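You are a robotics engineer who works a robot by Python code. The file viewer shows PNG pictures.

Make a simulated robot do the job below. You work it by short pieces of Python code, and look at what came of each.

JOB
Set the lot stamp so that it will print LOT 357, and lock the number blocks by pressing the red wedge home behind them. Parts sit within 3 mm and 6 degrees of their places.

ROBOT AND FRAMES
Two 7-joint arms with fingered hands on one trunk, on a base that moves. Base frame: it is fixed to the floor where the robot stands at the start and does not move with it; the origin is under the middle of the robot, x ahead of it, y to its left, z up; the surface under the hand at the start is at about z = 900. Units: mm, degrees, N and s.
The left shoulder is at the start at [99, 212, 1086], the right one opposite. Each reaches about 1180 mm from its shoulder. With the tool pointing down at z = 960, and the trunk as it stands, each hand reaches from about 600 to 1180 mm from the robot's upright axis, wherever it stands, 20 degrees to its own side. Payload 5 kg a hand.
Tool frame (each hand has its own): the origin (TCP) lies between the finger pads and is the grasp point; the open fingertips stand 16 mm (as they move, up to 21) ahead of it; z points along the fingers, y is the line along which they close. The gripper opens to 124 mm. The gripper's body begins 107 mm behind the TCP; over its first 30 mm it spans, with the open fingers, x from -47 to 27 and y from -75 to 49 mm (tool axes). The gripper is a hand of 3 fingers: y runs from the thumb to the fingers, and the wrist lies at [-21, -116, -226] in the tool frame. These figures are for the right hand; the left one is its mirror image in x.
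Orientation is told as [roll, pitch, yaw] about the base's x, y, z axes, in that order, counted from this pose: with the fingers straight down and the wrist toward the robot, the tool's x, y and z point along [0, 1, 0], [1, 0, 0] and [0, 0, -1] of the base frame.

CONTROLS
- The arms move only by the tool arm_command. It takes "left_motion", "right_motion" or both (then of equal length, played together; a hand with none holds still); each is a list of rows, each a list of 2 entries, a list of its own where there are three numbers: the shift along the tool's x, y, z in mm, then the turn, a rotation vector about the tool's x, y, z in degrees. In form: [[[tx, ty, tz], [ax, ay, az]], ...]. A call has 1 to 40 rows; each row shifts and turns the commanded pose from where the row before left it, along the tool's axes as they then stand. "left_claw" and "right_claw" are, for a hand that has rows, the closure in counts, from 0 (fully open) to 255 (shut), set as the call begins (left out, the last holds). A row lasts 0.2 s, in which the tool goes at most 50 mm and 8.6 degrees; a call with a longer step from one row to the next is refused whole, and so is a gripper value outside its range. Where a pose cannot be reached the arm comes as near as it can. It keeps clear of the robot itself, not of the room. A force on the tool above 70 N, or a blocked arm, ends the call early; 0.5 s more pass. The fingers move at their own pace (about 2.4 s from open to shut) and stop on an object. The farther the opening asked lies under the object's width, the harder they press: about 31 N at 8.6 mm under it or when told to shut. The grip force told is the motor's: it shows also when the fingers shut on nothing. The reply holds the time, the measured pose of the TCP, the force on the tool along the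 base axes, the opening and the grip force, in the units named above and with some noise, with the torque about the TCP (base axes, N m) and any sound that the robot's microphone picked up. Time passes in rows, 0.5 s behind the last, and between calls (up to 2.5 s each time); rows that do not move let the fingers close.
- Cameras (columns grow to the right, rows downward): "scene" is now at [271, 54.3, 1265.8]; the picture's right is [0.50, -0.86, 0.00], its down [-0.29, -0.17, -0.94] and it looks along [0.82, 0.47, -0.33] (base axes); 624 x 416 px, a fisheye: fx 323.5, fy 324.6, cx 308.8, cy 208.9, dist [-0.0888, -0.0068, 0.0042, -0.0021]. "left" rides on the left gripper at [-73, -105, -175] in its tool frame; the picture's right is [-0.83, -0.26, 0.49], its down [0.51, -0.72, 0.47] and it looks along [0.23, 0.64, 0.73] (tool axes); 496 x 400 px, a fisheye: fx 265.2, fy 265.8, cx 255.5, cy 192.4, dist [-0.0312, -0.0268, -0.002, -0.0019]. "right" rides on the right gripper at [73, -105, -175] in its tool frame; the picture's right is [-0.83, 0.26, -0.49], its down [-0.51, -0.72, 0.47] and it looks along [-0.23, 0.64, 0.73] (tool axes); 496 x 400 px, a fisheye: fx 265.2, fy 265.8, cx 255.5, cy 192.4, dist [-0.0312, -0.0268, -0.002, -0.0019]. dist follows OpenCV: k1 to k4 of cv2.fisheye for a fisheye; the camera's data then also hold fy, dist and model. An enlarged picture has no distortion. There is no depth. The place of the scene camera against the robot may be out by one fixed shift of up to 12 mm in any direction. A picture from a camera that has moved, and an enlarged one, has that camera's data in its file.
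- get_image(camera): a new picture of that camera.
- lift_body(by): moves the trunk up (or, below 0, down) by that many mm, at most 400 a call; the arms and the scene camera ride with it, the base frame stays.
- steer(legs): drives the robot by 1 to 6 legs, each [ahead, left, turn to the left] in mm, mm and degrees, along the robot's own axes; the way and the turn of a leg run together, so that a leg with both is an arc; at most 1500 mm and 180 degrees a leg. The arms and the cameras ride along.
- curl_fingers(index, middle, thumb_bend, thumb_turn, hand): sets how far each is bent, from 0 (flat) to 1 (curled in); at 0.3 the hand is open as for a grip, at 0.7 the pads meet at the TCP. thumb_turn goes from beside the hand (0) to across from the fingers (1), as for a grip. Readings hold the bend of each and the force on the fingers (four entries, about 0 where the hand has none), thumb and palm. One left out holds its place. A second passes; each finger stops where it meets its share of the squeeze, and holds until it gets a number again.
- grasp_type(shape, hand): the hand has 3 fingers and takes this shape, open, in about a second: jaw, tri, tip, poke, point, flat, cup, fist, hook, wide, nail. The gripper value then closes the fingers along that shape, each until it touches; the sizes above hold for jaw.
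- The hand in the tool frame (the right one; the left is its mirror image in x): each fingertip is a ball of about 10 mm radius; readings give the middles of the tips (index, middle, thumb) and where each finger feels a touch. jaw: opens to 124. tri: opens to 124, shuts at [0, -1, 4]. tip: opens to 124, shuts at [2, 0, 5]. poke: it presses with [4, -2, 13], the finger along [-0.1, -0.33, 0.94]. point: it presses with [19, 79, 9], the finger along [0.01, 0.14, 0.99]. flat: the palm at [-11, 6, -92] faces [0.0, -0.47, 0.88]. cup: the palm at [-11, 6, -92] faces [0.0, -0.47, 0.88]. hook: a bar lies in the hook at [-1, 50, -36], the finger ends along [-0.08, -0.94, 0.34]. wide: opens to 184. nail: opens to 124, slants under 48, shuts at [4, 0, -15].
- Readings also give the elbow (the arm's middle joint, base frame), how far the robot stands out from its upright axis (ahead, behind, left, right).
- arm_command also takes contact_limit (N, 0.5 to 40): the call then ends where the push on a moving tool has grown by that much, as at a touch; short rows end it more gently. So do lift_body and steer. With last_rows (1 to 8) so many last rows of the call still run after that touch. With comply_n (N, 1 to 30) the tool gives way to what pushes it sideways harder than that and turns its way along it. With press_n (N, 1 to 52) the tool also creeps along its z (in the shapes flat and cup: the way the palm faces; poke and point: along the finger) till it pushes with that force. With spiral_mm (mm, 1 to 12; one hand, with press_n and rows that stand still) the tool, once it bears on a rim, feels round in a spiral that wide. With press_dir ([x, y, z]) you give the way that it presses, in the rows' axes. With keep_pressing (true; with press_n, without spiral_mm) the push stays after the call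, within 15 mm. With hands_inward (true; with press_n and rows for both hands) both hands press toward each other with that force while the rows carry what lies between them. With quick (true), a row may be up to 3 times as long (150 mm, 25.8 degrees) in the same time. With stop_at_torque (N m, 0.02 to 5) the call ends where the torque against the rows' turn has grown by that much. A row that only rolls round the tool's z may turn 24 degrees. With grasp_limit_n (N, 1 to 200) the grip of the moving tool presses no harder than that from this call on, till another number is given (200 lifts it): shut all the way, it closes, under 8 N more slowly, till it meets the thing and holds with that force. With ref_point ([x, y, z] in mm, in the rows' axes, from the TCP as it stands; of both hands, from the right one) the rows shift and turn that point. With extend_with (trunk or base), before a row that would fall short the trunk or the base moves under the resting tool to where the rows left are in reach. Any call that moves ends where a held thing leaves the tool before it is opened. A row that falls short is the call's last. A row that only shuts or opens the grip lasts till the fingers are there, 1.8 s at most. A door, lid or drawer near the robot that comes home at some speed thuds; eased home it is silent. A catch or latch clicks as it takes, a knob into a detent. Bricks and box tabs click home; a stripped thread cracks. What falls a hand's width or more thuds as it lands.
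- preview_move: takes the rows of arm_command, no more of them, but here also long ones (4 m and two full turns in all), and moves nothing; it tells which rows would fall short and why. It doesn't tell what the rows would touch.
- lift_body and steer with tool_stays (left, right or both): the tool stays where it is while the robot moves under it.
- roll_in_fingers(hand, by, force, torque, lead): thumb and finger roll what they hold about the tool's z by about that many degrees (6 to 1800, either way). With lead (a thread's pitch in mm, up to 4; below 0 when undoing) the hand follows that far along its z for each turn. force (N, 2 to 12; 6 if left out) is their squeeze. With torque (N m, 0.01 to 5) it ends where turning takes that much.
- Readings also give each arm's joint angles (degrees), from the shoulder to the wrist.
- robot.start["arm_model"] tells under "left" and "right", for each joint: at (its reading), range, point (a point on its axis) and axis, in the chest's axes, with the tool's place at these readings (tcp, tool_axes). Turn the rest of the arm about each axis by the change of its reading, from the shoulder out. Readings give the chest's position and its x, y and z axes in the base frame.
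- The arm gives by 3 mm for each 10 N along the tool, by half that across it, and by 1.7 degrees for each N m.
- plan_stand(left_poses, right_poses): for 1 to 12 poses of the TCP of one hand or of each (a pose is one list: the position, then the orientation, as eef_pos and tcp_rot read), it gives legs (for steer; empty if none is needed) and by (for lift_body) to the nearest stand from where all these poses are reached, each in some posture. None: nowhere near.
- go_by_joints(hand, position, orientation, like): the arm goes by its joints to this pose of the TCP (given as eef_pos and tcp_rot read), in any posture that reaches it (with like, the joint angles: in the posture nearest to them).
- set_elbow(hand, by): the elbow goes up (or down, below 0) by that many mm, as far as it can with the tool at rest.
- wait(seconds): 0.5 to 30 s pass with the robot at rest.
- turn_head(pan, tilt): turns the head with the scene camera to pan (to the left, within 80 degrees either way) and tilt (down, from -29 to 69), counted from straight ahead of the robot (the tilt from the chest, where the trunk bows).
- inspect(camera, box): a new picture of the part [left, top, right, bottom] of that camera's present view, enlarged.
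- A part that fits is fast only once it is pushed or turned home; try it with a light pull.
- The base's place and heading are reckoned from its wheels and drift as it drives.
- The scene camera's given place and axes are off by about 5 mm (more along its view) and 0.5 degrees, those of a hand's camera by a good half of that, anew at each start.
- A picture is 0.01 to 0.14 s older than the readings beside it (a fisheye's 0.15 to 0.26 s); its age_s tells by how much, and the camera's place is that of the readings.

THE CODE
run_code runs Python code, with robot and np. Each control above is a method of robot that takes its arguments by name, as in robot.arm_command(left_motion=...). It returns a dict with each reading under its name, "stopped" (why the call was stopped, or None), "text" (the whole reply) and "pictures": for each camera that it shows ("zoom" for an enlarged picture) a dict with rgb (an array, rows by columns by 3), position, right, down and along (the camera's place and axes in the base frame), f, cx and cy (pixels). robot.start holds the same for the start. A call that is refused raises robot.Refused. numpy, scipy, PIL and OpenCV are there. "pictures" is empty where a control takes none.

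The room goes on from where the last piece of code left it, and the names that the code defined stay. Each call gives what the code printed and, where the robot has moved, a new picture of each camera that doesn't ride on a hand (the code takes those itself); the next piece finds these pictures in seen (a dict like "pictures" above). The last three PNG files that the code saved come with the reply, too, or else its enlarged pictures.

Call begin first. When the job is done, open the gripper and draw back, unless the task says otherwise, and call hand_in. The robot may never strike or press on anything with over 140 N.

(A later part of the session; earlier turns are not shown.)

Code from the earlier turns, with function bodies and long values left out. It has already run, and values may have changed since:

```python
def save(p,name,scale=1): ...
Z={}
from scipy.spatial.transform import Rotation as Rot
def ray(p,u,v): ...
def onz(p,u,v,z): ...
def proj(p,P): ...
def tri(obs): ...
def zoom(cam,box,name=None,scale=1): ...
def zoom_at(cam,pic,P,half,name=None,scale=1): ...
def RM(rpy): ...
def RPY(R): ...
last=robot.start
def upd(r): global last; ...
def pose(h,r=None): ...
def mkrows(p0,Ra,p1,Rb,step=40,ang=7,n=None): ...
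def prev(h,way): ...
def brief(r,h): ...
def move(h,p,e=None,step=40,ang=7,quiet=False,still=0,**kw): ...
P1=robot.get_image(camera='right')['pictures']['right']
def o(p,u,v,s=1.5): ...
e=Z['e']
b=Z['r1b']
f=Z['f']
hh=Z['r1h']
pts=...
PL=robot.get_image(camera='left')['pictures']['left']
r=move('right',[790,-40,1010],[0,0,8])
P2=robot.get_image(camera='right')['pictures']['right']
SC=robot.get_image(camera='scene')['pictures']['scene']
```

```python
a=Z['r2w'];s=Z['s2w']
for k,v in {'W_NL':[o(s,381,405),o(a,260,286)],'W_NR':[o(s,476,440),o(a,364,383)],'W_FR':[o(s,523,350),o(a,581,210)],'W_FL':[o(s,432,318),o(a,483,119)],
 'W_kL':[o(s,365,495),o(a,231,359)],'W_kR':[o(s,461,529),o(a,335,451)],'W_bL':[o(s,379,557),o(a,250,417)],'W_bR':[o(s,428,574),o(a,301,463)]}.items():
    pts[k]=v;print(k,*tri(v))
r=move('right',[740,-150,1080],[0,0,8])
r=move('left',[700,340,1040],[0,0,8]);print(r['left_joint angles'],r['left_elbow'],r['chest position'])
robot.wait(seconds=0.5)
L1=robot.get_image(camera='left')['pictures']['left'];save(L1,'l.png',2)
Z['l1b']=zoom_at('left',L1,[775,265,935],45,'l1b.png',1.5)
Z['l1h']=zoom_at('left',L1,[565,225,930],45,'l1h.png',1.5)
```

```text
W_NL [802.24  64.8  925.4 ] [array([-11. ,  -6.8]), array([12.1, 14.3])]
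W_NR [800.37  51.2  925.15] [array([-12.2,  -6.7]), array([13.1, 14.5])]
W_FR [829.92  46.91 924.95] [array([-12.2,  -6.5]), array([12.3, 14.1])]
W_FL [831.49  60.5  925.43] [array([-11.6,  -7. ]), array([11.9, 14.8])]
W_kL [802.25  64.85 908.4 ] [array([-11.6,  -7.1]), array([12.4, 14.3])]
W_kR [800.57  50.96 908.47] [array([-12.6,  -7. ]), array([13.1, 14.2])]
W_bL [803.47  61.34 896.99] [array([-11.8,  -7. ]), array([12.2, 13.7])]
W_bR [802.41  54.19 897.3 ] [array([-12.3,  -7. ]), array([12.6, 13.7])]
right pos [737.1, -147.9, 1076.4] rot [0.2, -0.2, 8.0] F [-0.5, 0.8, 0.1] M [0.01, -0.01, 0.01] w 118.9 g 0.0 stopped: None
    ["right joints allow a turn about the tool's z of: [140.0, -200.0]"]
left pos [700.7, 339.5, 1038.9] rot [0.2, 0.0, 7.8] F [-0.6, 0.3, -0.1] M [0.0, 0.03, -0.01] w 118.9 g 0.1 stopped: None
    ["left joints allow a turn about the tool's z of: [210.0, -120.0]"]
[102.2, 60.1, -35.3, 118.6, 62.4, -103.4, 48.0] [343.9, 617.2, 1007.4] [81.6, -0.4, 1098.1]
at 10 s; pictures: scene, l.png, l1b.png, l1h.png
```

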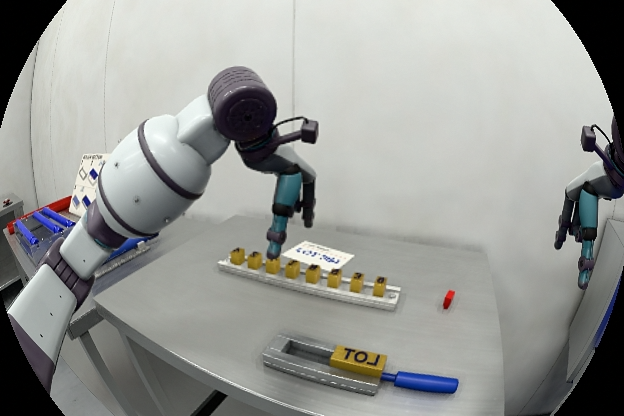

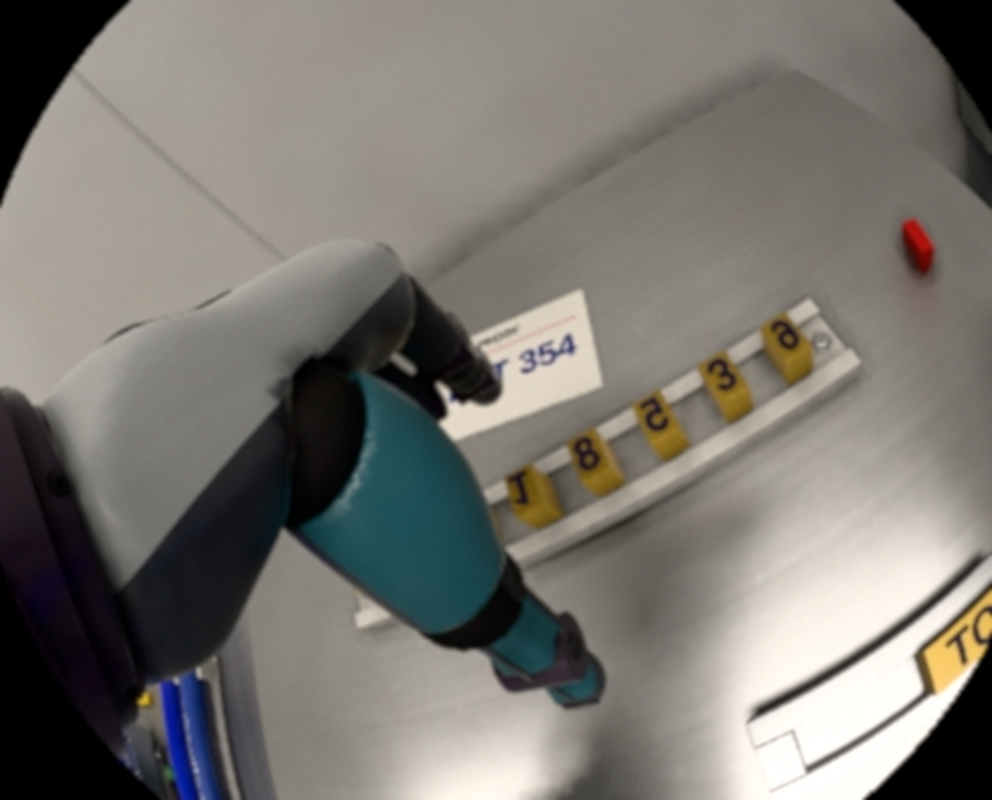

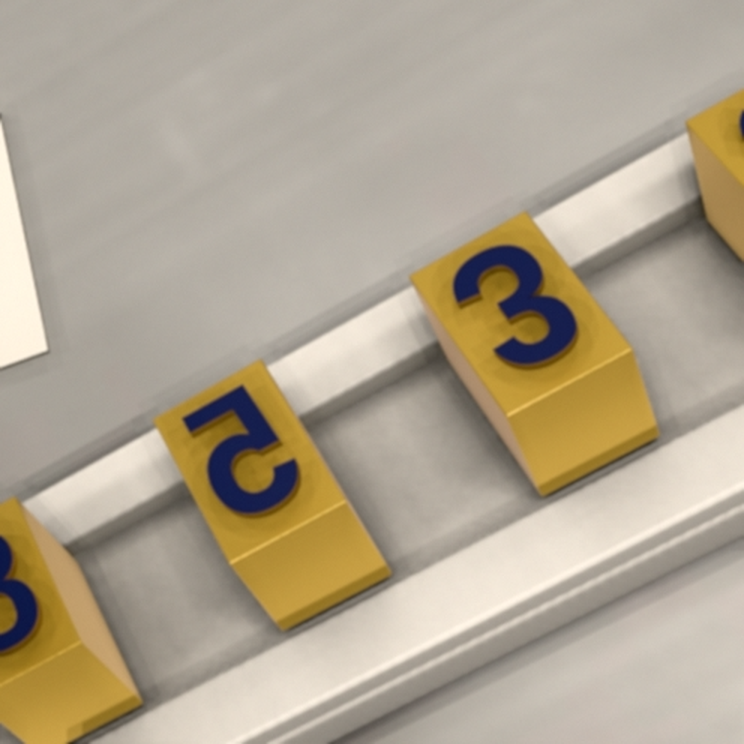

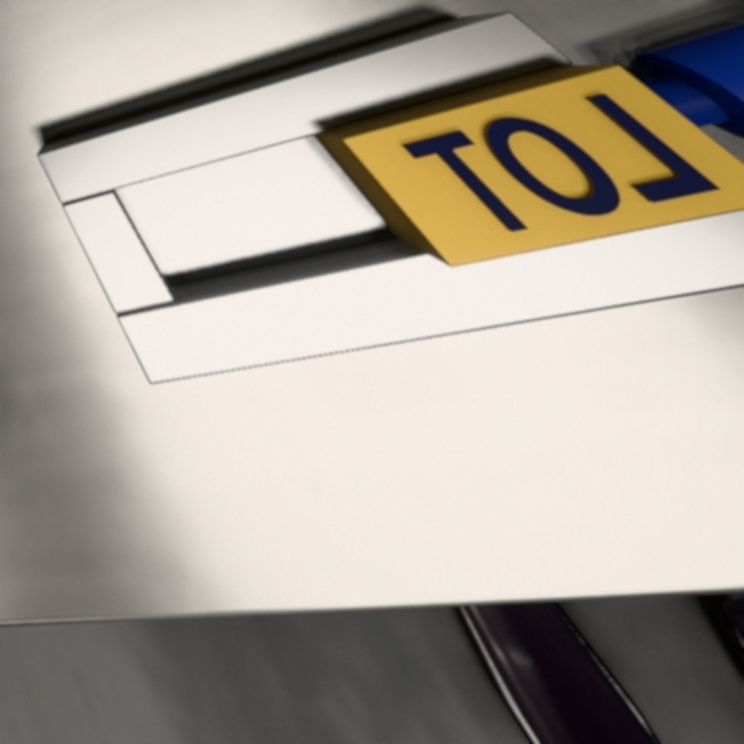

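```python
a=Z['l1b'];hh=Z['l1h']
for k,uv in {'5NL':(231,563),'5NR':(346,502),'5FR':(261,360),'5FL':(155,419),'3NL':(507,415),'3NR':(632,349),'3FR':(526,212),'3FL':(411,276)}.items(): pts[k].append(o(a,*uv))
for k,uv in {'H_NL':(151,383),'H_FL':(38,154),'S_NL':(173,301),'S_FL':(115,190),'L_NL':(452,266),'L_FL':(343,138)}.items(): pts[k].append(o(hh,*uv))
a=Z['l0']
for k,uv in {'5NL':(575,294),'5NR':(643,253),'5FR':(548,192),'5FL':(482,231),'3FL':(630,131),'3FR':(698,87)}.items(): pts[k].append(o(a,*uv))
r=upd(robot.set_elbow(hand='left',by=100));brief(r,'left');print(r['left_joint angles'],r['left_elbow'])
def settle(t=0.5): return upd(robot.wait(seconds=t))
def arm(h): print(last[h+'_joint angles'],last[h+'_elbow'],last['chest position'])
def shot(cam,P,half,key,scale=1.5):
    pic=robot.get_image(camera=cam)['pictures'][cam]
    z=zoom_at(cam,pic,P,half,key+'.png',scale); z['cam']=cam; Z[key]=z; return z
r=move('left',[778,270,1000],[0,0,8]);settle();arm('left')
shot('left',[775,262,935],50,'l2b')
r=move('left',[778,270,1000],[0,0,-82]);settle();arm('left')
shot('left',[775,262,935],50,'l3b')
```

```text
left pos [701.2, 339.2, 1039.0] rot [0.0, -0.1, 7.8] F [-0.4, 0.3, 0.7] M [0.01, 0.01, 0.01] w 118.9 g 0.2 stopped: None
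[130.7, 69.1, -69.7, 118.4, 71.9, -89.6, 54.1] [303.0, 645.2, 1103.2]
left pos [777.2, 274.3, 999.3] rot [0.1, 0.0, 7.8] F [-0.5, 0.4, -0.7] M [-0.01, -0.03, 0.01] w 118.9 g 0.1 stopped: None
    ["left joints allow a turn about the tool's z of: [210.0, -130.0]"]
[129.9, 58.2, -74.9, 110.9, 65.9, -86.9, 58.1] [379.8, 599.6, 1100.6] [85.0, 0.8, 1086.1]
left pos [777.3, 266.9, 1003.8] rot [-0.1, -0.1, -81.8] F [-1.4, 0.1, -0.4] M [-0.01, -0.01, -0.01] w 118.9 g 0.1 stopped: None
    ["left joints allow a turn about the tool's z of: [120.0, -220.0]"]
[121.7, 53.0, -64.1, 86.6, 113.0, -86.2, -45.0] [416.3, 575.0, 1068.1] [84.8, 0.2, 1088.4]
at 17 s; pictures: scene, l2b.png, l3b.png
```

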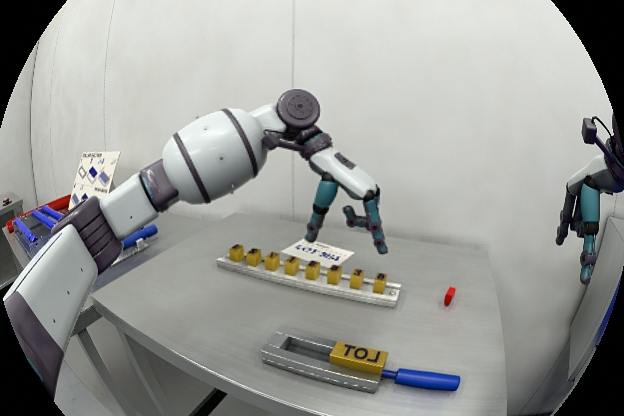

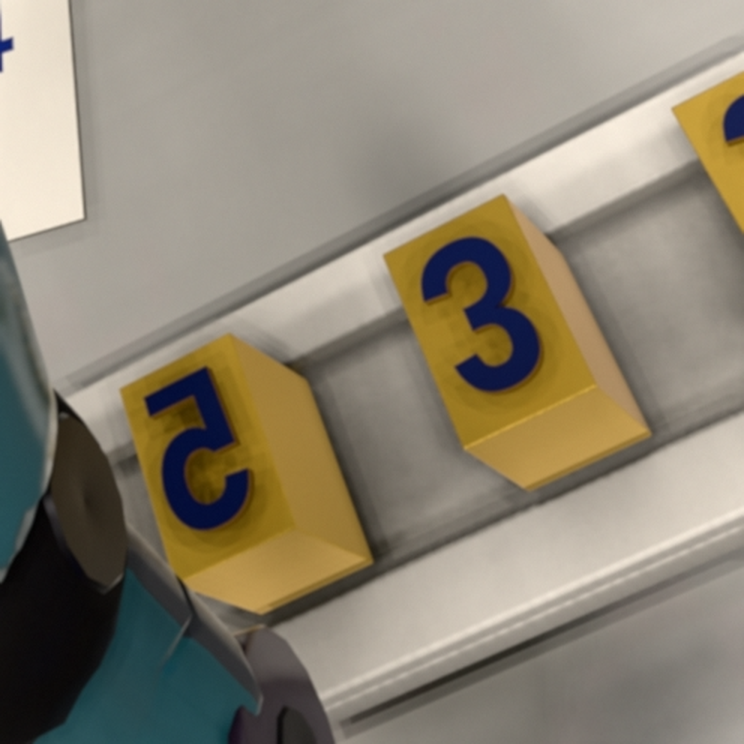

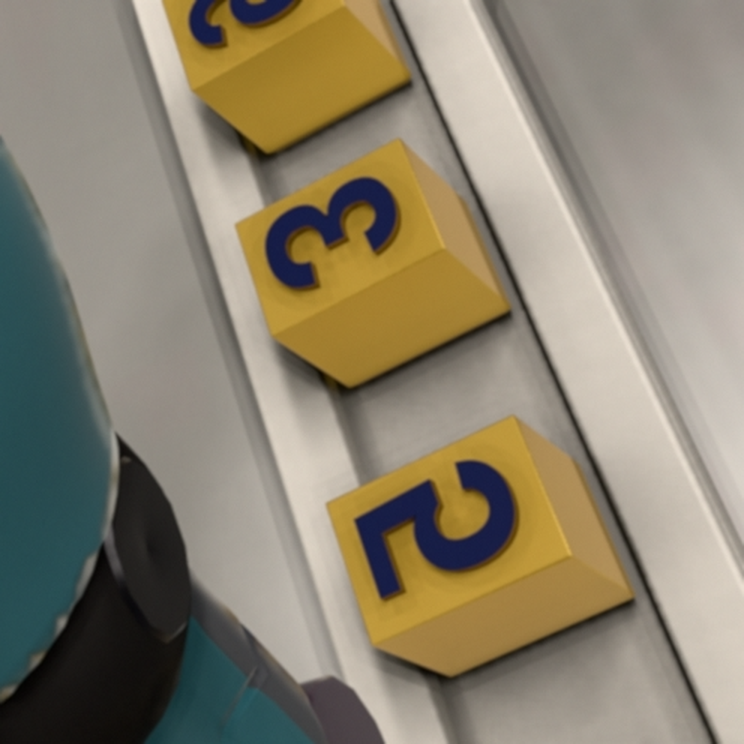

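```python
a=Z['l2b']
for k,uv in {'5NL':(183,582),'5NR':(297,530),'5FR':(229,333),'5FL':(121,390),'3NL':(464,449),'3NR':(596,386),'3FR':(504,194),'3FL':(384,256)}.items(): pts[k].append(o(a,*uv))
a=Z['l3b']
for k,uv in {'5NL':(571,555),'5NR':(513,415),'5FR':(327,504),'5FL':(373,644),'3NL':(445,247),'3NR':(400,138),'3FR':(235,224),'3FL':(273,335)}.items(): pts[k].append(o(a,*uv))
brief(last,'left')
r=move('left',[778,250,1010],[0,0,-172]);r=settle();brief(r,'left');arm('left')
r=settle(1);brief(r,'left');arm('left')
shot('left',[775,262,935],50,'l4b')
```

```text
left pos [776.9, 267.4, 1001.8] rot [-0.1, -0.1, -81.7] F [0.3, -0.1, 0.1] M [0.02, -0.03, 0.0] w 118.9 g 0.0 stopped: None
left pos [777.9, 249.8, 1009.7] rot [-0.3, -0.2, -171.9] F [0.4, -0.2, 0.0] M [0.02, 0.0, 0.01] w 118.9 g 0.1 stopped: None
    ["left joints allow a turn about the tool's z of: [30.0, -310.0]"]
left pos [777.7, 249.8, 1009.6] rot [-0.3, -0.1, -171.9] F [-0.1, 0.0, 0.0] M [0.02, 0.01, 0.0] w 118.9 g 0.1 stopped: None
[153.7, 30.3, -120.3, 66.0, 140.7, -115.4, -138.9] [492.3, 429.6, 1249.9] [86.7, 0.4, 1085.9]
left pos [777.6, 249.8, 1009.6] rot [-0.3, -0.1, -171.9] F [0.4, 0.5, 0.5] M [-0.03, 0.02, -0.02] w 118.9 g 0.1 stopped: None
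[153.6, 30.3, -120.3, 66.0, 140.7, -115.4, -138.9] [492.3, 429.6, 1249.9] [86.6, 0.4, 1085.9]
at 22 s; pictures: scene, l4b.png
```

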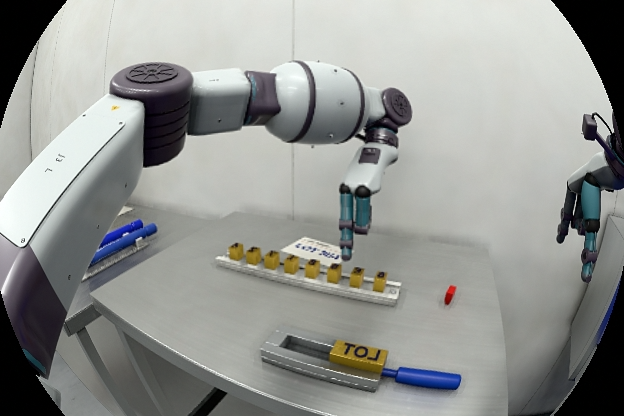

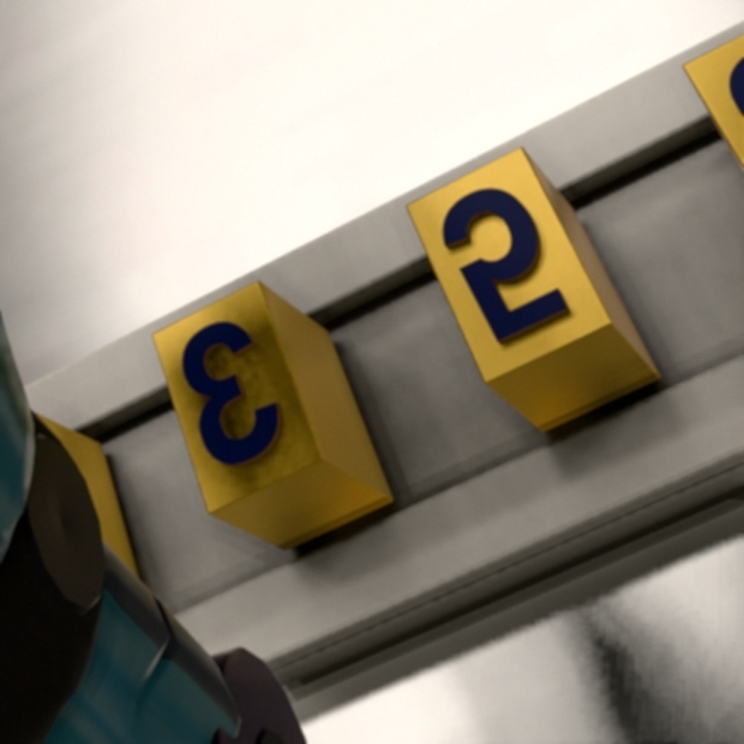

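```python
a=Z['l4b']
for k,uv in {'5NL':(522,147),'5NR':(407,205),'5FR':(486,382),'5FL':(612,322),'3NL':(259,281),'3NR':(153,332),'3FR':(210,513),'3FL':(322,458)}.items(): pts[k].append(o(a,*uv))
for k,z in Z.items():
    if 'cam' not in z: z['cam']={'l':'left','r':'right'}.get(k[0],'scene')
from scipy.optimize import least_squares
CAL={c:np.zeros(6) for c in ['left','right','scene']}
def corr(p,c=None,extra=None):
    c=CAL[p['cam']] if c is None else c
    if extra is not None: c=c+extra
    R=np.stack([p['right'],p['down'],p['along']],1)
    U,_,Vt=np.linalg.svd(R);R=U@Vt
    q={k:v for k,v in p.items()}
    q['position']=np.array(p['position'])+R@c[:3]
    R2=R@Rot.from_rotvec(c[3:],degrees=True).as_matrix()
    q['right'],q['down'],q['along']=R2.T
    return q
def BA(pts,verbose=True):
    names=list(pts);pics={}
    for k in names:
        for p,u,v in pts[k]: pics[id(p)]=p
    pid=list(pics);cams=list(CAL)
    X0=np.array([tri(pts[k])[0] for k in names])
    x0=np.concatenate([np.zeros(18),np.zeros(6*len(pid)),X0.ravel()])
    def un(x): return {c:x[6*i:6*i+6] for i,c in enumerate(cams)},x[18:18+6*len(pid)].reshape(-1,6),x[18+6*len(pid):].reshape(-1,3)
    def res(x,det=False):
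        C,E,X=un(x);Q={i:corr(pics[i],C[pics[i]['cam']],E[j]) for j,i in enumerate(pid)}
        out=[]
        for k,P in zip(names,X):
            for p,u,v in pts[k]: out+=list((proj(Q[id(p)],P)[0]-[u,v])/0.8)
        n=len(out)
        for c in cams: out+=list(C[c]/(np.array([3,3,3,.35,.35,.35]) if c!='scene' else np.array([7,7,8,.5,.5,.5])))
        out+=list((E/np.array([.3,.3,.3,.06,.06,.06])).ravel())
        return (np.array(out),n) if det else np.array(out)
    s=least_squares(res,x0);C,E,X=un(s.x);rr,n=res(s.x,True)
    if verbose:
        print('rms px',np.sqrt(np.mean(rr[:n]**2))*.8,'max',np.abs(rr[:n]).max()*.8);print(C);print(E)
    return C,dict(zip(names,X))
C,X=BA(pts)
for k,v in X.items(): print(k,v)
```

```text
rms px 0.5181203444281806 max 2.4116945743904523
{'left': array([-2.38, -3.92,  7.69,  0.07, -0.38,  0.33]), 'right': array([ 1.32,  0.09, -3.45, -0.1 ,  0.09,  0.  ]), 'scene': array([-4.7 ,  2.09,  3.11,  0.35,  0.11, -0.15])}
[[-0.04 -0.    0.02  0.01 -0.01  0.  ]
 [ 0.06  0.01  0.05  0.01  0.02 -0.01]
 [-0.08 -0.25  0.02  0.05 -0.02 -0.03]
 [-0.02  0.17 -0.02 -0.05  0.    0.02]
 [ 0.04  0.09 -0.02 -0.02  0.02  0.04]
 [-0.01 -0.07 -0.08  0.02  0.    0.01]
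 [ 0.01  0.06  0.1  -0.01 -0.   -0.02]
 [-0.   -0.01  0.    0.    0.01  0.  ]
 [-0.02  0.02 -0.08 -0.01 -0.01 -0.  ]
 [ 0.03 -0.04  0.07  0.01 -0.01 -0.01]
 [ 0.03  0.02 -0.02 -0.01  0.01 -0.01]
 [-0.03 -0.03 -0.01 -0.   -0.    0.01]]
5NL [752.87 295.39 943.91]
5NR [755.1  276.2  944.07]
5FR [784.48 279.83 944.  ]
5FL [782.03 299.19 944.12]
3NL [758.45 250.07 944.04]
3NR [760.8  230.68 944.12]
3FR [790.26 234.22 943.7 ]
3FL [787.7  253.65 943.97]
H_NL [523.63 281.3  928.23]
H_FL [586.3  288.96 928.08]
S_NL [542.74 262.9  928.28]
S_FL [572.35 266.34 928.45]
L_NL [551.87 187.46 944.32]
L_FL [581.74 191.26 944.11]
W_NL [802.16  66.72 926.25]
W_NR [800.05  53.06 926.28]
W_FR [829.92  48.74 926.01]
W_FL [831.81  62.44 926.18]
W_kL [801.92  66.75 909.58]
W_kR [800.02  52.8  909.92]
W_bL [802.95  63.17 898.44]
W_bR [801.79  56.01 898.89]
at 22 s; pictures: none, as the robot has not moved
```

```python
CAL.update(C)
ZR=[[0,0,0],[0,0,0]]
def claw(h,c,n=3,**kw):
    r=upd(robot.arm_command(**{h+'_motion':[ZR]*n,h+'_claw':int(c)},**kw))
    print(c,r[h+'_width'],r[h+'_grasp_force'],r[h+'_fingertips'],r[h+'_finger forces'],r['stopped']);return r
for c in [130,160,175,190,220,245]: claw('left',c,4)
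L=robot.get_image(camera='left')['pictures']['left'];save(L,'l.png',2)
p,R=pose('left')
shot('left',p,45,'ltip')
shot('scene',p+[0,0,-20],35,'stip')
print(last['text'])
```

```text
130 61.9 0.1 [[-0.2, 39.8, 5.5], [12.8, -4.1, -56.8], [-1.2, -40.7, 4.6]] [0.0, 0.0, 0.1, 0.0, 0.0, 0.0] None
160 44.1 0.0 [[0.4, 33.5, 4.9], [12.8, -4.1, -56.8], [0.3, -33.9, 4.0]] [0.1, 0.0, 0.0, 0.1, 0.1, 0.0] None
175 38.3 0.0 [[-0.7, 29.2, 5.2], [12.5, -5.6, -56.3], [0.2, -30.1, 2.8]] [0.0, 0.0, 0.0, 0.0, 0.0, 0.0] None
190 31.1 0.1 [[-1.2, 25.7, 5.6], [13.9, -4.3, -56.5], [-0.2, -26.1, 2.3]] [0.0, 0.0, 0.0, 0.0, 0.0, 0.0] None
220 15.4 0.1 [[-2.3, 17.3, 4.0], [12.5, -4.2, -56.5], [0.8, -18.8, 4.2]] [0.1, 0.0, 0.1, 0.0, 0.1, 0.1] None
245 4.0 0.0 [[-3.1, 12.0, 4.9], [12.5, -4.2, -56.5], [0.2, -13.1, 4.4]] [0.0, 0.0, 0.1, 0.0, 0.0, 0.0] None
time_s: 31.1
left_eef_pos: [777.6, 249.8, 1009.6]
left_tcp_rot: [-0.3, -0.1, -171.9]
left_wrist_force: [-0.2, 0.0, 0.1]
left_mean force: [0.23, -0.01, 0.29]
left_moment: [0.01, -0.01, 0.0]
left_width: 4.0
left_grasp_force: 0.0
left_shape: tip
left_bend: [0.67, 0.93, 0.69, 1.0]
left_finger forces: [0.0, 0.0, 0.1, 0.0, 0.0, 0.0]
left_fingertips: [[-3.1, 12.0, 4.9], [12.5, -4.2, -56.5], [0.2, -13.1, 4.4]]
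left_joint angles: [153.7, 30.3, -120.3, 66.0, 140.7, -115.4, -138.9]
left_elbow: [492.3, 429.6, 1249.9]
right_eef_pos: [737.5, -148.5, 1076.8]
right_tcp_rot: [0.2, -0.2, 8.0]
right_wrist_force: [0.3, -0.2, 0.0]
right_mean force: [-0.09, 0.12, 0.01]
right_moment: [-0.03, 0.0, 0.02]
right_width: 118.9
right_grasp_force: 0.0
right_shape: tip
right_bend: [0.32, 0.93, 0.3, 0.97]
right_finger forces: [0.1, 0.1, 0.0, 0.0, 0.0, 0.0]
right_fingertips: [[0.5, 66.7, 3.8], [-12.6, -4.0, -56.6], [-0.5, -72.6, 2.1]]
right_joint angles: [137.4, 49.5, -73.8, 112.5, 75.5, -88.1, 54.0]
right_elbow: [429.4, -553.8, 1142.9]
left joints allow a turn about the tool's z of: [30.0, -310.0]
trunk travel left (down, up): [-262.0, 301.0]
robot x, y, heading: [3.3, -1.8, 0.1]
stands out: [962.0, 299.0, 521.0, 639.0]
chest position: [86.6, 0.4, 1085.9]
chest axes: [[0.8008, 0.0, -0.599], [0.0, 1.0, 0.0], [0.599, 0.0, 0.8008]]
head pan, tilt: [30.2, 19.4]
at 31 s; pictures: scene, l.png, ltip.png, stip.png
```

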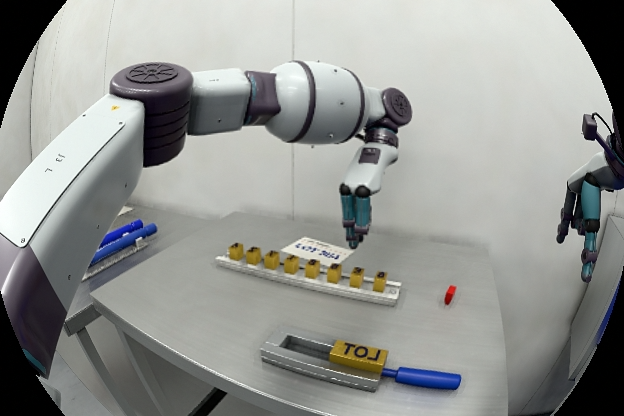

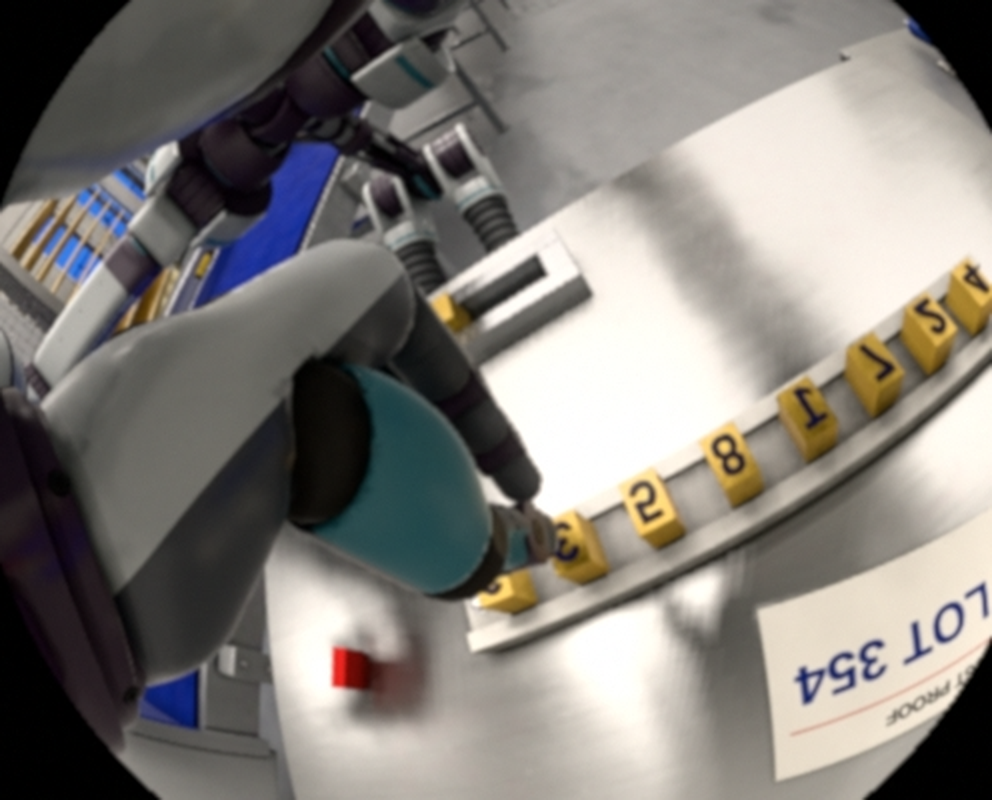

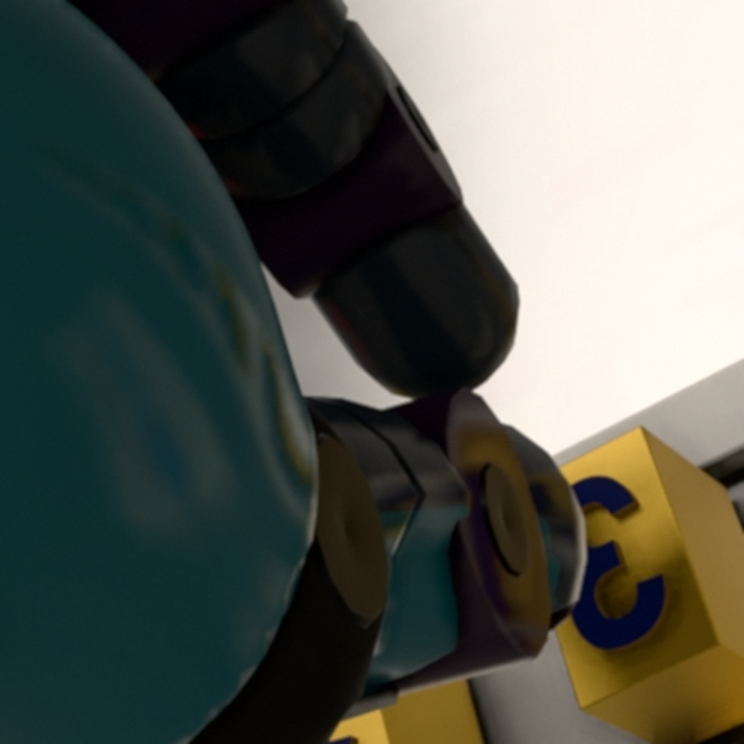

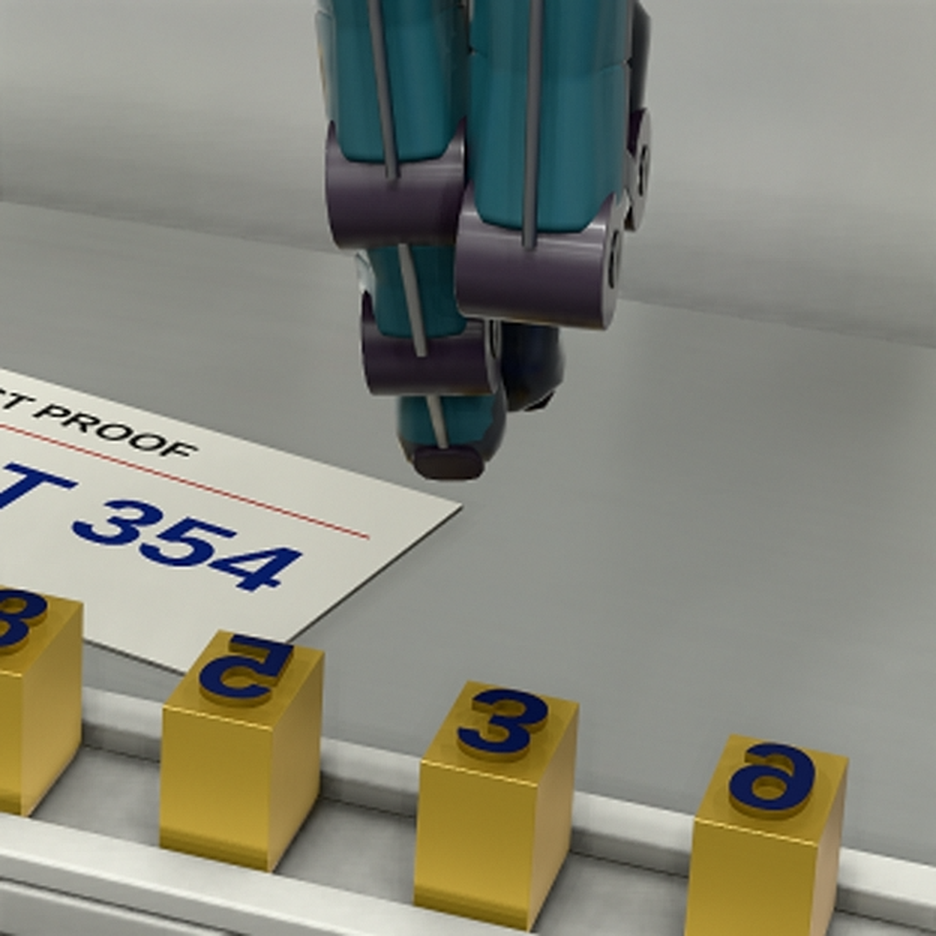

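```python
def goto(h,p,e=None,tol=0.35,it=3,**kw):
    r=move(h,p,e,quiet=True,still=1,**kw)
    if r['stopped']: brief(r,h);return r
    Rb=None if e is None else (RM(e) if np.ndim(e)==1 else e)
    for i in range(it):
        r=settle();q,R=pose(h)
        ae=0 if Rb is None else np.degrees(Rot.from_matrix(R.T@Rb).magnitude())
        if np.linalg.norm(q-p)<tol and ae<0.25: break
        kk={k:v for k,v in kw.items() if k=='contact_limit'}
        r=move(h,p,e,quiet=True,still=1,**kk)
        if r['stopped']: break
    brief(r,h);return r
c3=np.mean([X[k] for k in ['3NL','3NR','3FL','3FR']],0);print(c3)
goto('left',[c3[0],c3[1],972],[0,0,-173]);arm('left')
r=move('left',[c3[0],c3[1],950],[0,0,-173],step=1.0,contact_limit=1.5)
r=settle();brief(r,'left');print(r['left_fingertips'],r['left_finger forces'],r['left_mean force'])
shot('scene',c3,25,'stouch')
```

```text
[774.3  242.16 943.96]
left pos [773.4, 241.0, 971.7] rot [0.2, 0.0, -172.9] F [0.2, -0.2, -0.2] M [0.0, 0.01, -0.03] w 4.8 g 0.1 stopped: None
    ["left joints allow a turn about the tool's z of: [30.0, -310.0]"]
[150.9, 31.0, -120.2, 68.9, 139.0, -111.6, -139.3] [497.6, 433.2, 1236.4] [84.5, -1.2, 1090.9]
left pos [773.7, 243.6, 960.7] rot [0.2, -0.1, -172.9] F [-0.5, 0.7, 0.3] M [-0.02, 0.01, -0.02] w 4.9 g 0.0 stopped: stopped in row 13 (left hand): the force on the tool changed by as much as was asked; the commanded pose now lies on the row's line, as far along as the tool got
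    ["left joints allow a turn about the tool's z of: [30.0, -310.0]", "stopped in row 13 (left hand): the force on the tool changed by as much as was asked; the commanded pose now lies on the row's line, as far along as the tool got"]
left pos [773.6, 243.6, 960.7] rot [0.2, -0.1, -172.9] F [0.2, -0.8, 0.6] M [0.01, 0.01, 0.0] w 4.9 g 0.1 stopped: None
[[-3.1, 12.0, 4.9], [12.5, -4.2, -56.5], [0.0, -14.2, 4.4]] [0.4, 0.0, 0.0, 0.0, 0.0, 0.1] [-0.27, 0.23, 0.56]
at 39 s; pictures: scene, stouch.png
```

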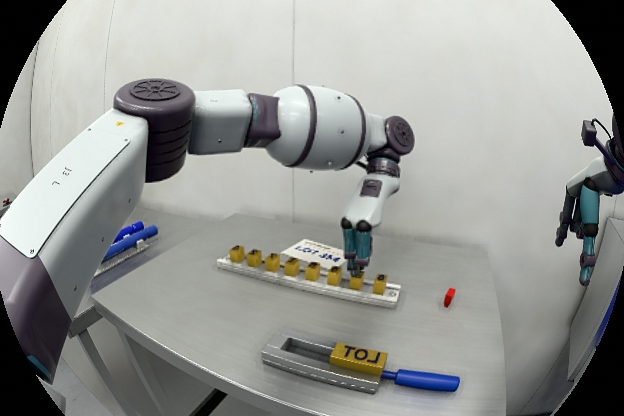

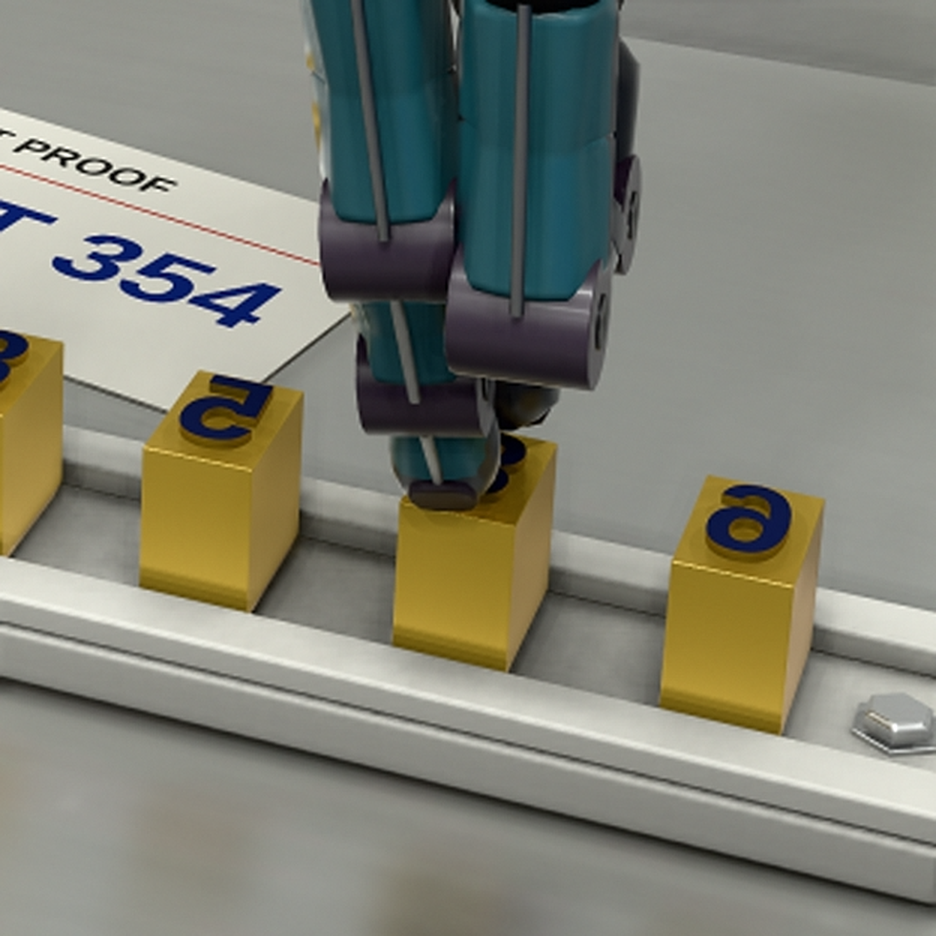

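```python
def goto(h,p,e=None,tol=0.5,it=3,gain=0.6,**kw):
    p=np.array(p,float)
    r=move(h,p,e,quiet=True,still=1,**kw)
    if r['stopped']: brief(r,h);return r
    Rb=None if e is None else (RM(e) if np.ndim(e)==1 else e)
    for i in range(it+1):
        r=settle();q,R=pose(h)
        ae=0 if Rb is None else np.degrees(Rot.from_matrix(R.T@Rb).magnitude())
        if (np.linalg.norm(q-p)<tol and ae<0.35) or i==it: break
        kk={k:v for k,v in kw.items() if k=='contact_limit'}
        Rg=R if Rb is None else R@Rot.from_rotvec(gain*Rot.from_matrix(R.T@Rb).as_rotvec()).as_matrix()
        r=move(h,q+gain*(p-q),Rg,quiet=True,still=1,**kk)
        if r['stopped']: break
    brief(r,h);return r
def rel(h,d,step=40,**kw):
    p,R=pose(h); return move(h,p+np.array(d,float),None,step=step,**kw)
rel('left',[0,0,8],step=4)
claw('left',155,5)
goto('left',[c3[0],c3[1],962],[0,0,-173])
r=rel('left',[0,0,-20],step=3,contact_limit=3,still=1)
r=settle();brief(r,'left');print(r['left_fingertips'])
shot('scene',c3,25,'sg3')
shot('left',c3,40,'lg3')
```

```text
left pos [775.3, 242.4, 967.7] rot [0.2, 0.0, -172.9] F [-1.3, -0.3, -0.1] M [0.01, 0.03, -0.02] w 4.9 g 0.1 stopped: None
    ["left joints allow a turn about the tool's z of: [30.0, -310.0]"]
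155 45.6 0.1 [[-0.9, 33.9, 4.6], [12.5, -4.2, -56.5], [-0.4, -34.3, 3.2]] [0.0, 0.0, 0.0, 0.1, 0.0, 0.1] None
left pos [774.7, 242.9, 962.8] rot [-0.1, -0.1, -173.2] F [0.7, -0.4, 0.3] M [0.0, 0.01, 0.01] w 45.6 g 0.1 stopped: None
left pos [774.2, 241.7, 941.3] rot [-0.2, -0.1, -173.2] F [-0.1, -0.2, 0.5] M [0.0, -0.03, -0.03] w 45.6 g 0.0 stopped: None
    ["left joints allow a turn about the tool's z of: [40.0, -120.0]"]
left pos [774.1, 241.7, 941.6] rot [-0.1, -0.1, -173.2] F [-0.5, -1.0, -0.1] M [-0.01, 0.0, 0.02] w 45.6 g 0.0 stopped: None
[[-0.9, 33.9, 4.6], [12.5, -4.2, -56.5], [-0.4, -34.3, 3.2]]
at 49 s; pictures: scene, sg3.png, lg3.png
```

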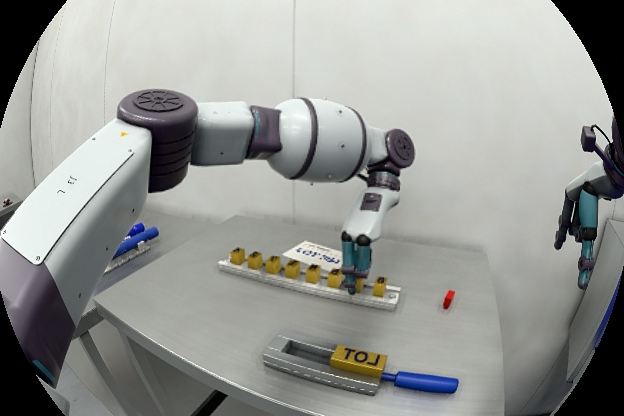

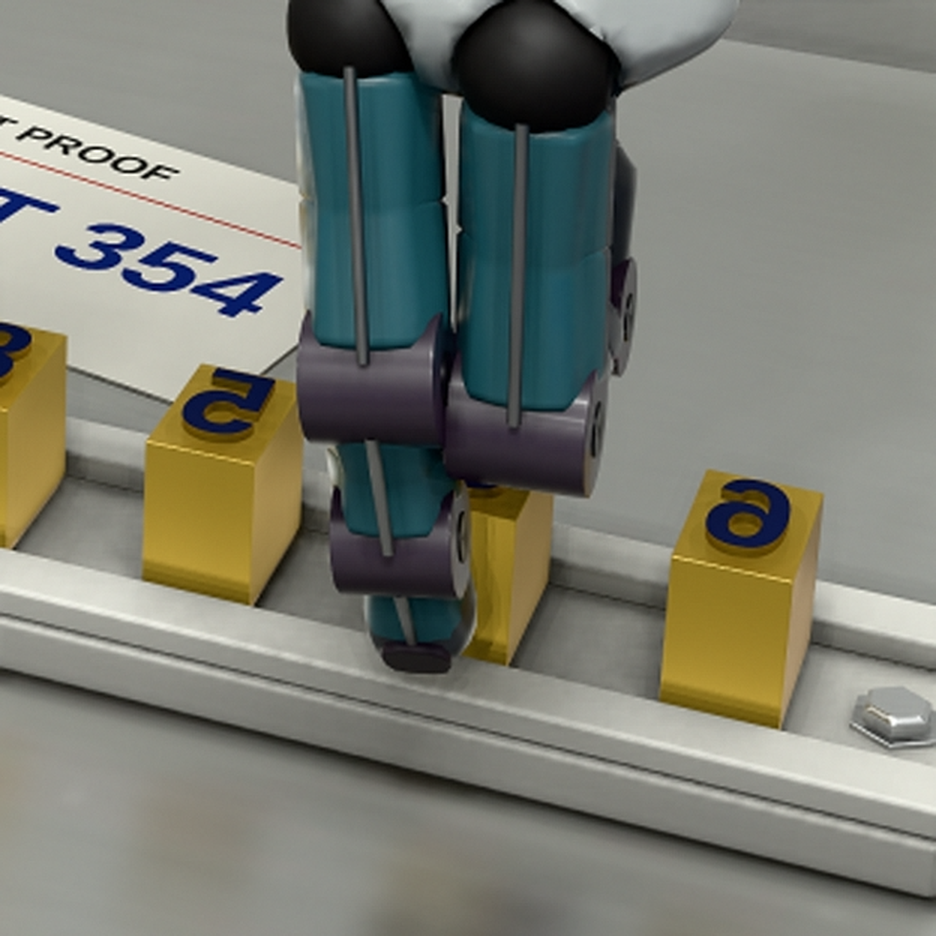

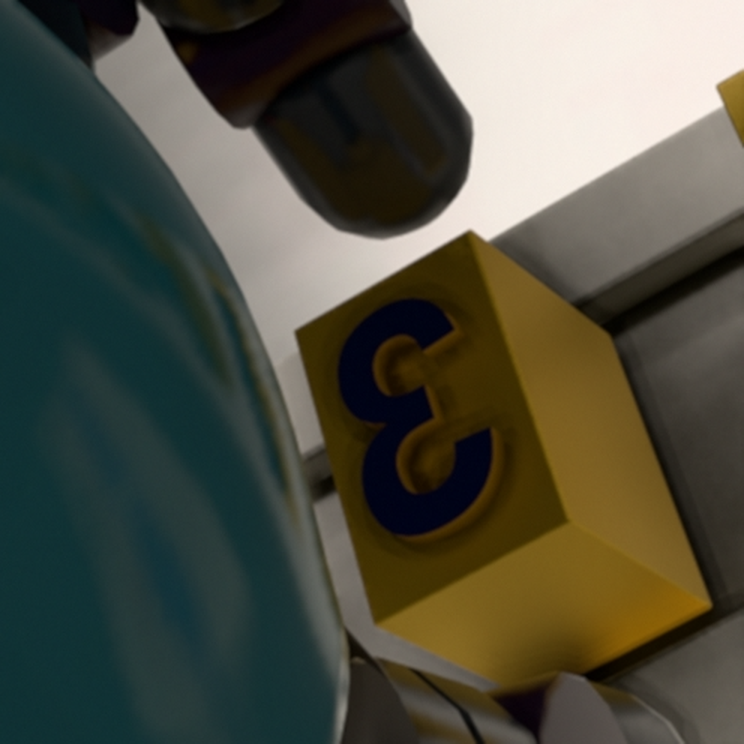

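```python
a=Z['lg3']
for k,uv in {'3NL':(470,230),'3NR':(295,331),'3FR':(375,624),'3FL':(568,519)}.items():
    pts[k].append(o(a,*uv)); print(k,onz(corr(a),*o(a,*uv)[1:],944),X[k])
r=claw('left',255,8,grasp_limit_n=10);brief(r,'left')
shot('left',c3,40,'lg3b')
r=rel('left',[0,0,20],step=4,still=1)
r=rel('left',[0,0,30],step=10,still=1)
r=settle();brief(r,'left');print(r['left_fingertips'],r['left_finger forces'])
p,R=pose('left')
shot('left',p,40,'lg3c')
shot('scene',p,25,'sg3c')
```

```text
3NL [758.41 250.64 944.  ] [758.45 250.07 944.04]
3NR [760.75 231.13 944.  ] [760.8  230.68 944.12]
3FR [790.18 234.64 944.  ] [790.26 234.22 943.7 ]
3FL [787.72 254.04 944.  ] [787.7  253.65 943.97]
255 26.0 9.9 [[-1.8, 21.9, 5.0], [13.0, -1.9, -71.9], [-0.1, -23.1, 2.6]] [9.0, 0.0, 0.0, 0.0, 9.1, 0.1] None
left pos [774.2, 241.6, 941.4] rot [-0.1, -0.2, -173.2] F [0.2, -0.1, 0.9] M [-0.02, -0.01, 0.0] w 26.0 g 9.9 stopped: None
    ["left joints allow a turn about the tool's z of: [40.0, -120.0]"]
left pos [774.4, 241.8, 963.5] rot [-0.1, -0.1, -173.2] F [-0.7, -0.1, -1.6] M [0.0, 0.01, 0.01] w 26.0 g 10.4 stopped: None
    ["left joints allow a turn about the tool's z of: [30.0, -310.0]"]
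left pos [774.4, 241.6, 992.9] rot [-0.1, -0.2, -173.2] F [0.0, 0.4, -1.9] M [-0.01, 0.03, -0.02] w 26.1 g 9.8 stopped: None
    ["left joints allow a turn about the tool's z of: [30.0, -310.0]"]
left pos [774.4, 241.6, 993.1] rot [-0.1, -0.1, -173.2] F [-0.2, -0.5, -1.6] M [0.0, 0.03, 0.0] w 26.1 g 10.5 stopped: None
[[-1.8, 21.9, 5.0], [13.0, -1.9, -71.9], [-0.1, -23.1, 2.6]] [9.1, 0.0, 0.0, 0.0, 9.1, 0.0]
at 54 s; pictures: scene, lg3b.png, lg3c.png, sg3c.png
```

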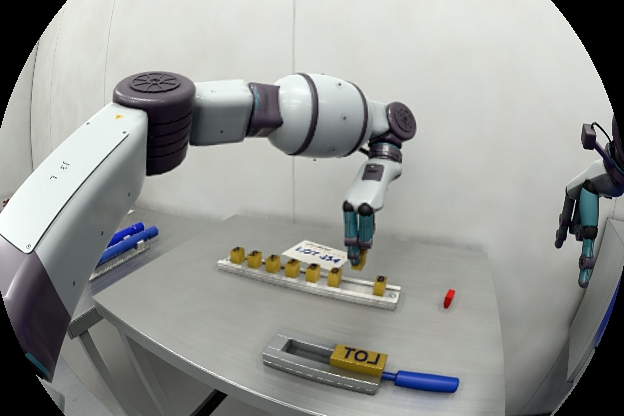

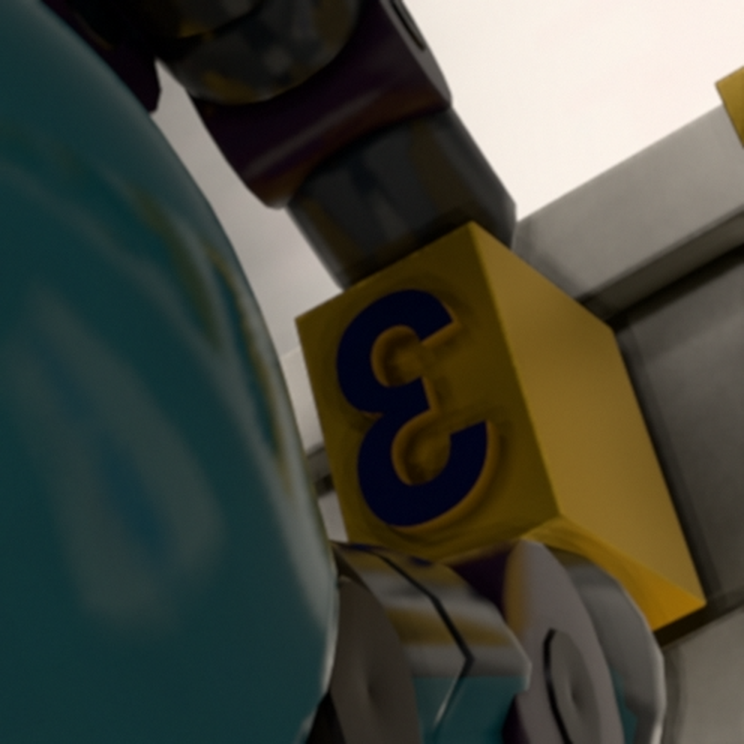

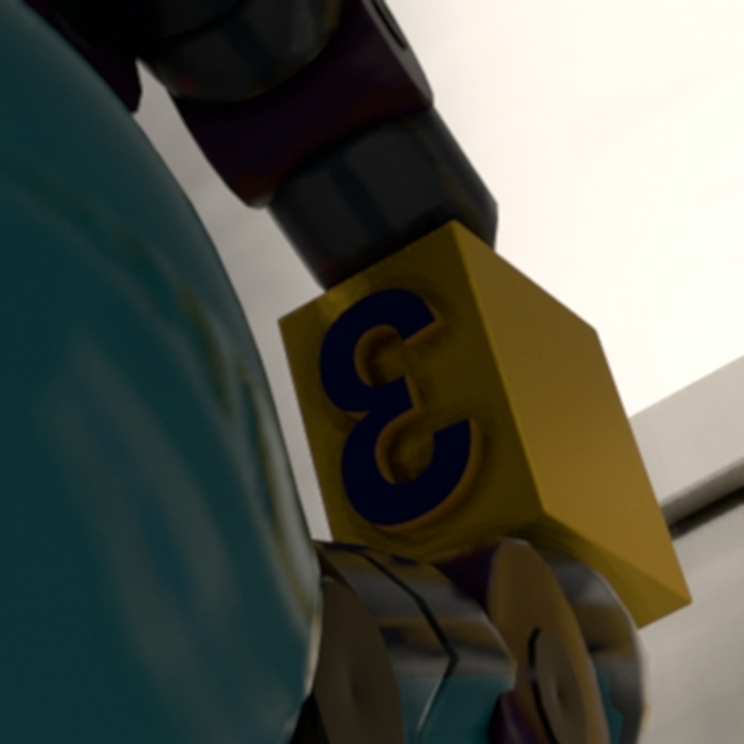

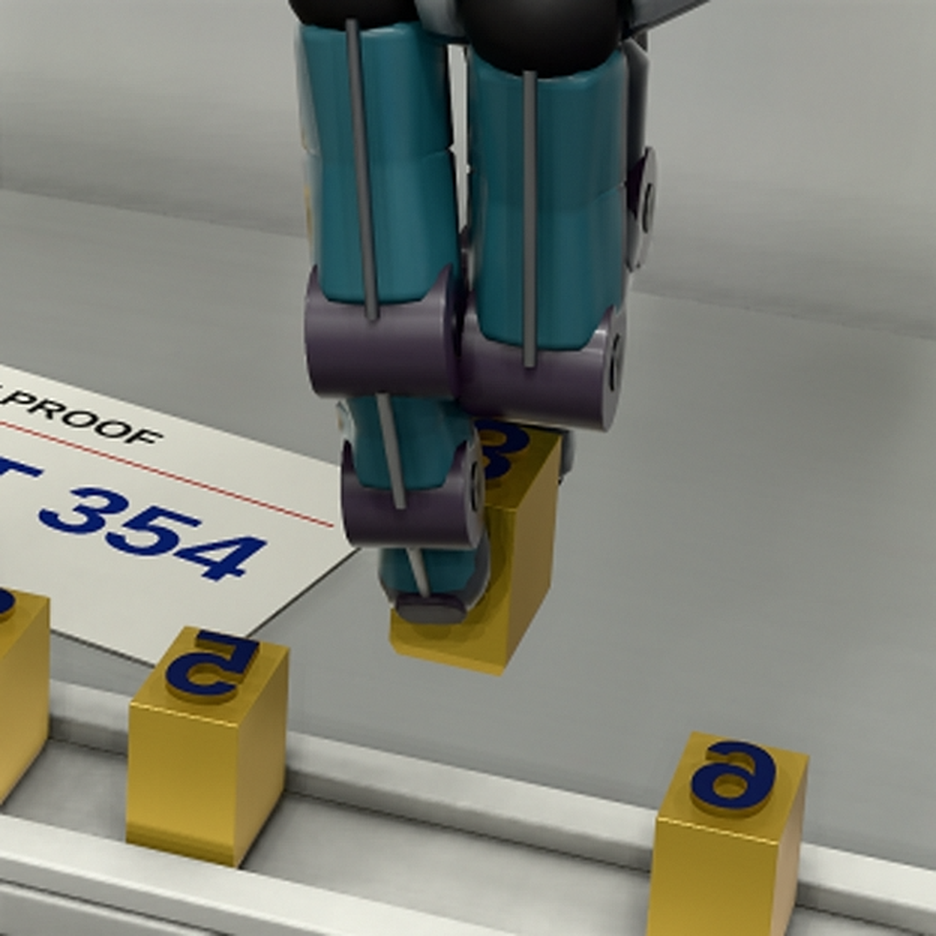

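```python
r=move('left',[720,245,1010],[0,0,-150],step=20,ang=5)
r=move('left',[690,245,1010],[0,0,-70],step=20,ang=5)
r=move('left',[680,245,1010],[0,0,7],step=20,ang=5);arm('left')
goto('left',[567,215,1000],[0,0,7],step=20);arm('left')
p,R=pose('left')
L=robot.get_image(camera='left')['pictures']['left'];save(L,'l.png',2)
shot('left',[565,215,955],65,'l5')
shot('scene',[565,215,945],50,'s5')
```

```text
left pos [720.1, 247.1, 1009.5] rot [0.2, 0.0, -149.8] F [0.3, 0.8, -1.0] M [0.0, 0.0, 0.02] w 26.1 g 10.2 stopped: None
    ["left joints allow a turn about the tool's z of: [60.0, -280.0]"]
left pos [688.8, 244.1, 1008.6] rot [-0.1, 0.2, -70.0] F [-0.7, 0.5, -1.3] M [0.01, -0.01, -0.02] w 26.5 g 9.9 stopped: None
    ["left joints allow a turn about the tool's z of: [150.0, -190.0]"]
left pos [679.8, 245.2, 1011.1] rot [-0.2, -0.1, 6.7] F [-0.5, 1.0, -1.9] M [0.0, 0.01, 0.02] w 26.7 g 10.1 stopped: None
    ["left joints allow a turn about the tool's z of: [220.0, -110.0]"]
[151.4, 63.3, -97.9, 125.0, 73.1, -81.6, 69.5] [324.7, 622.4, 1183.0] [83.5, -0.5, 1096.2]
left pos [567.9, 216.4, 1001.4] rot [0.1, 0.0, 6.7] F [0.1, -0.2, -1.2] M [0.01, 0.01, 0.0] w 26.7 g 10.1 stopped: None
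[150.7, 66.8, -92.3, 140.7, 75.2, -89.2, 79.9] [301.0, 636.7, 1172.5] [83.9, 1.2, 1093.7]
at 69 s; pictures: scene, l.png, l5.png, s5.png
```

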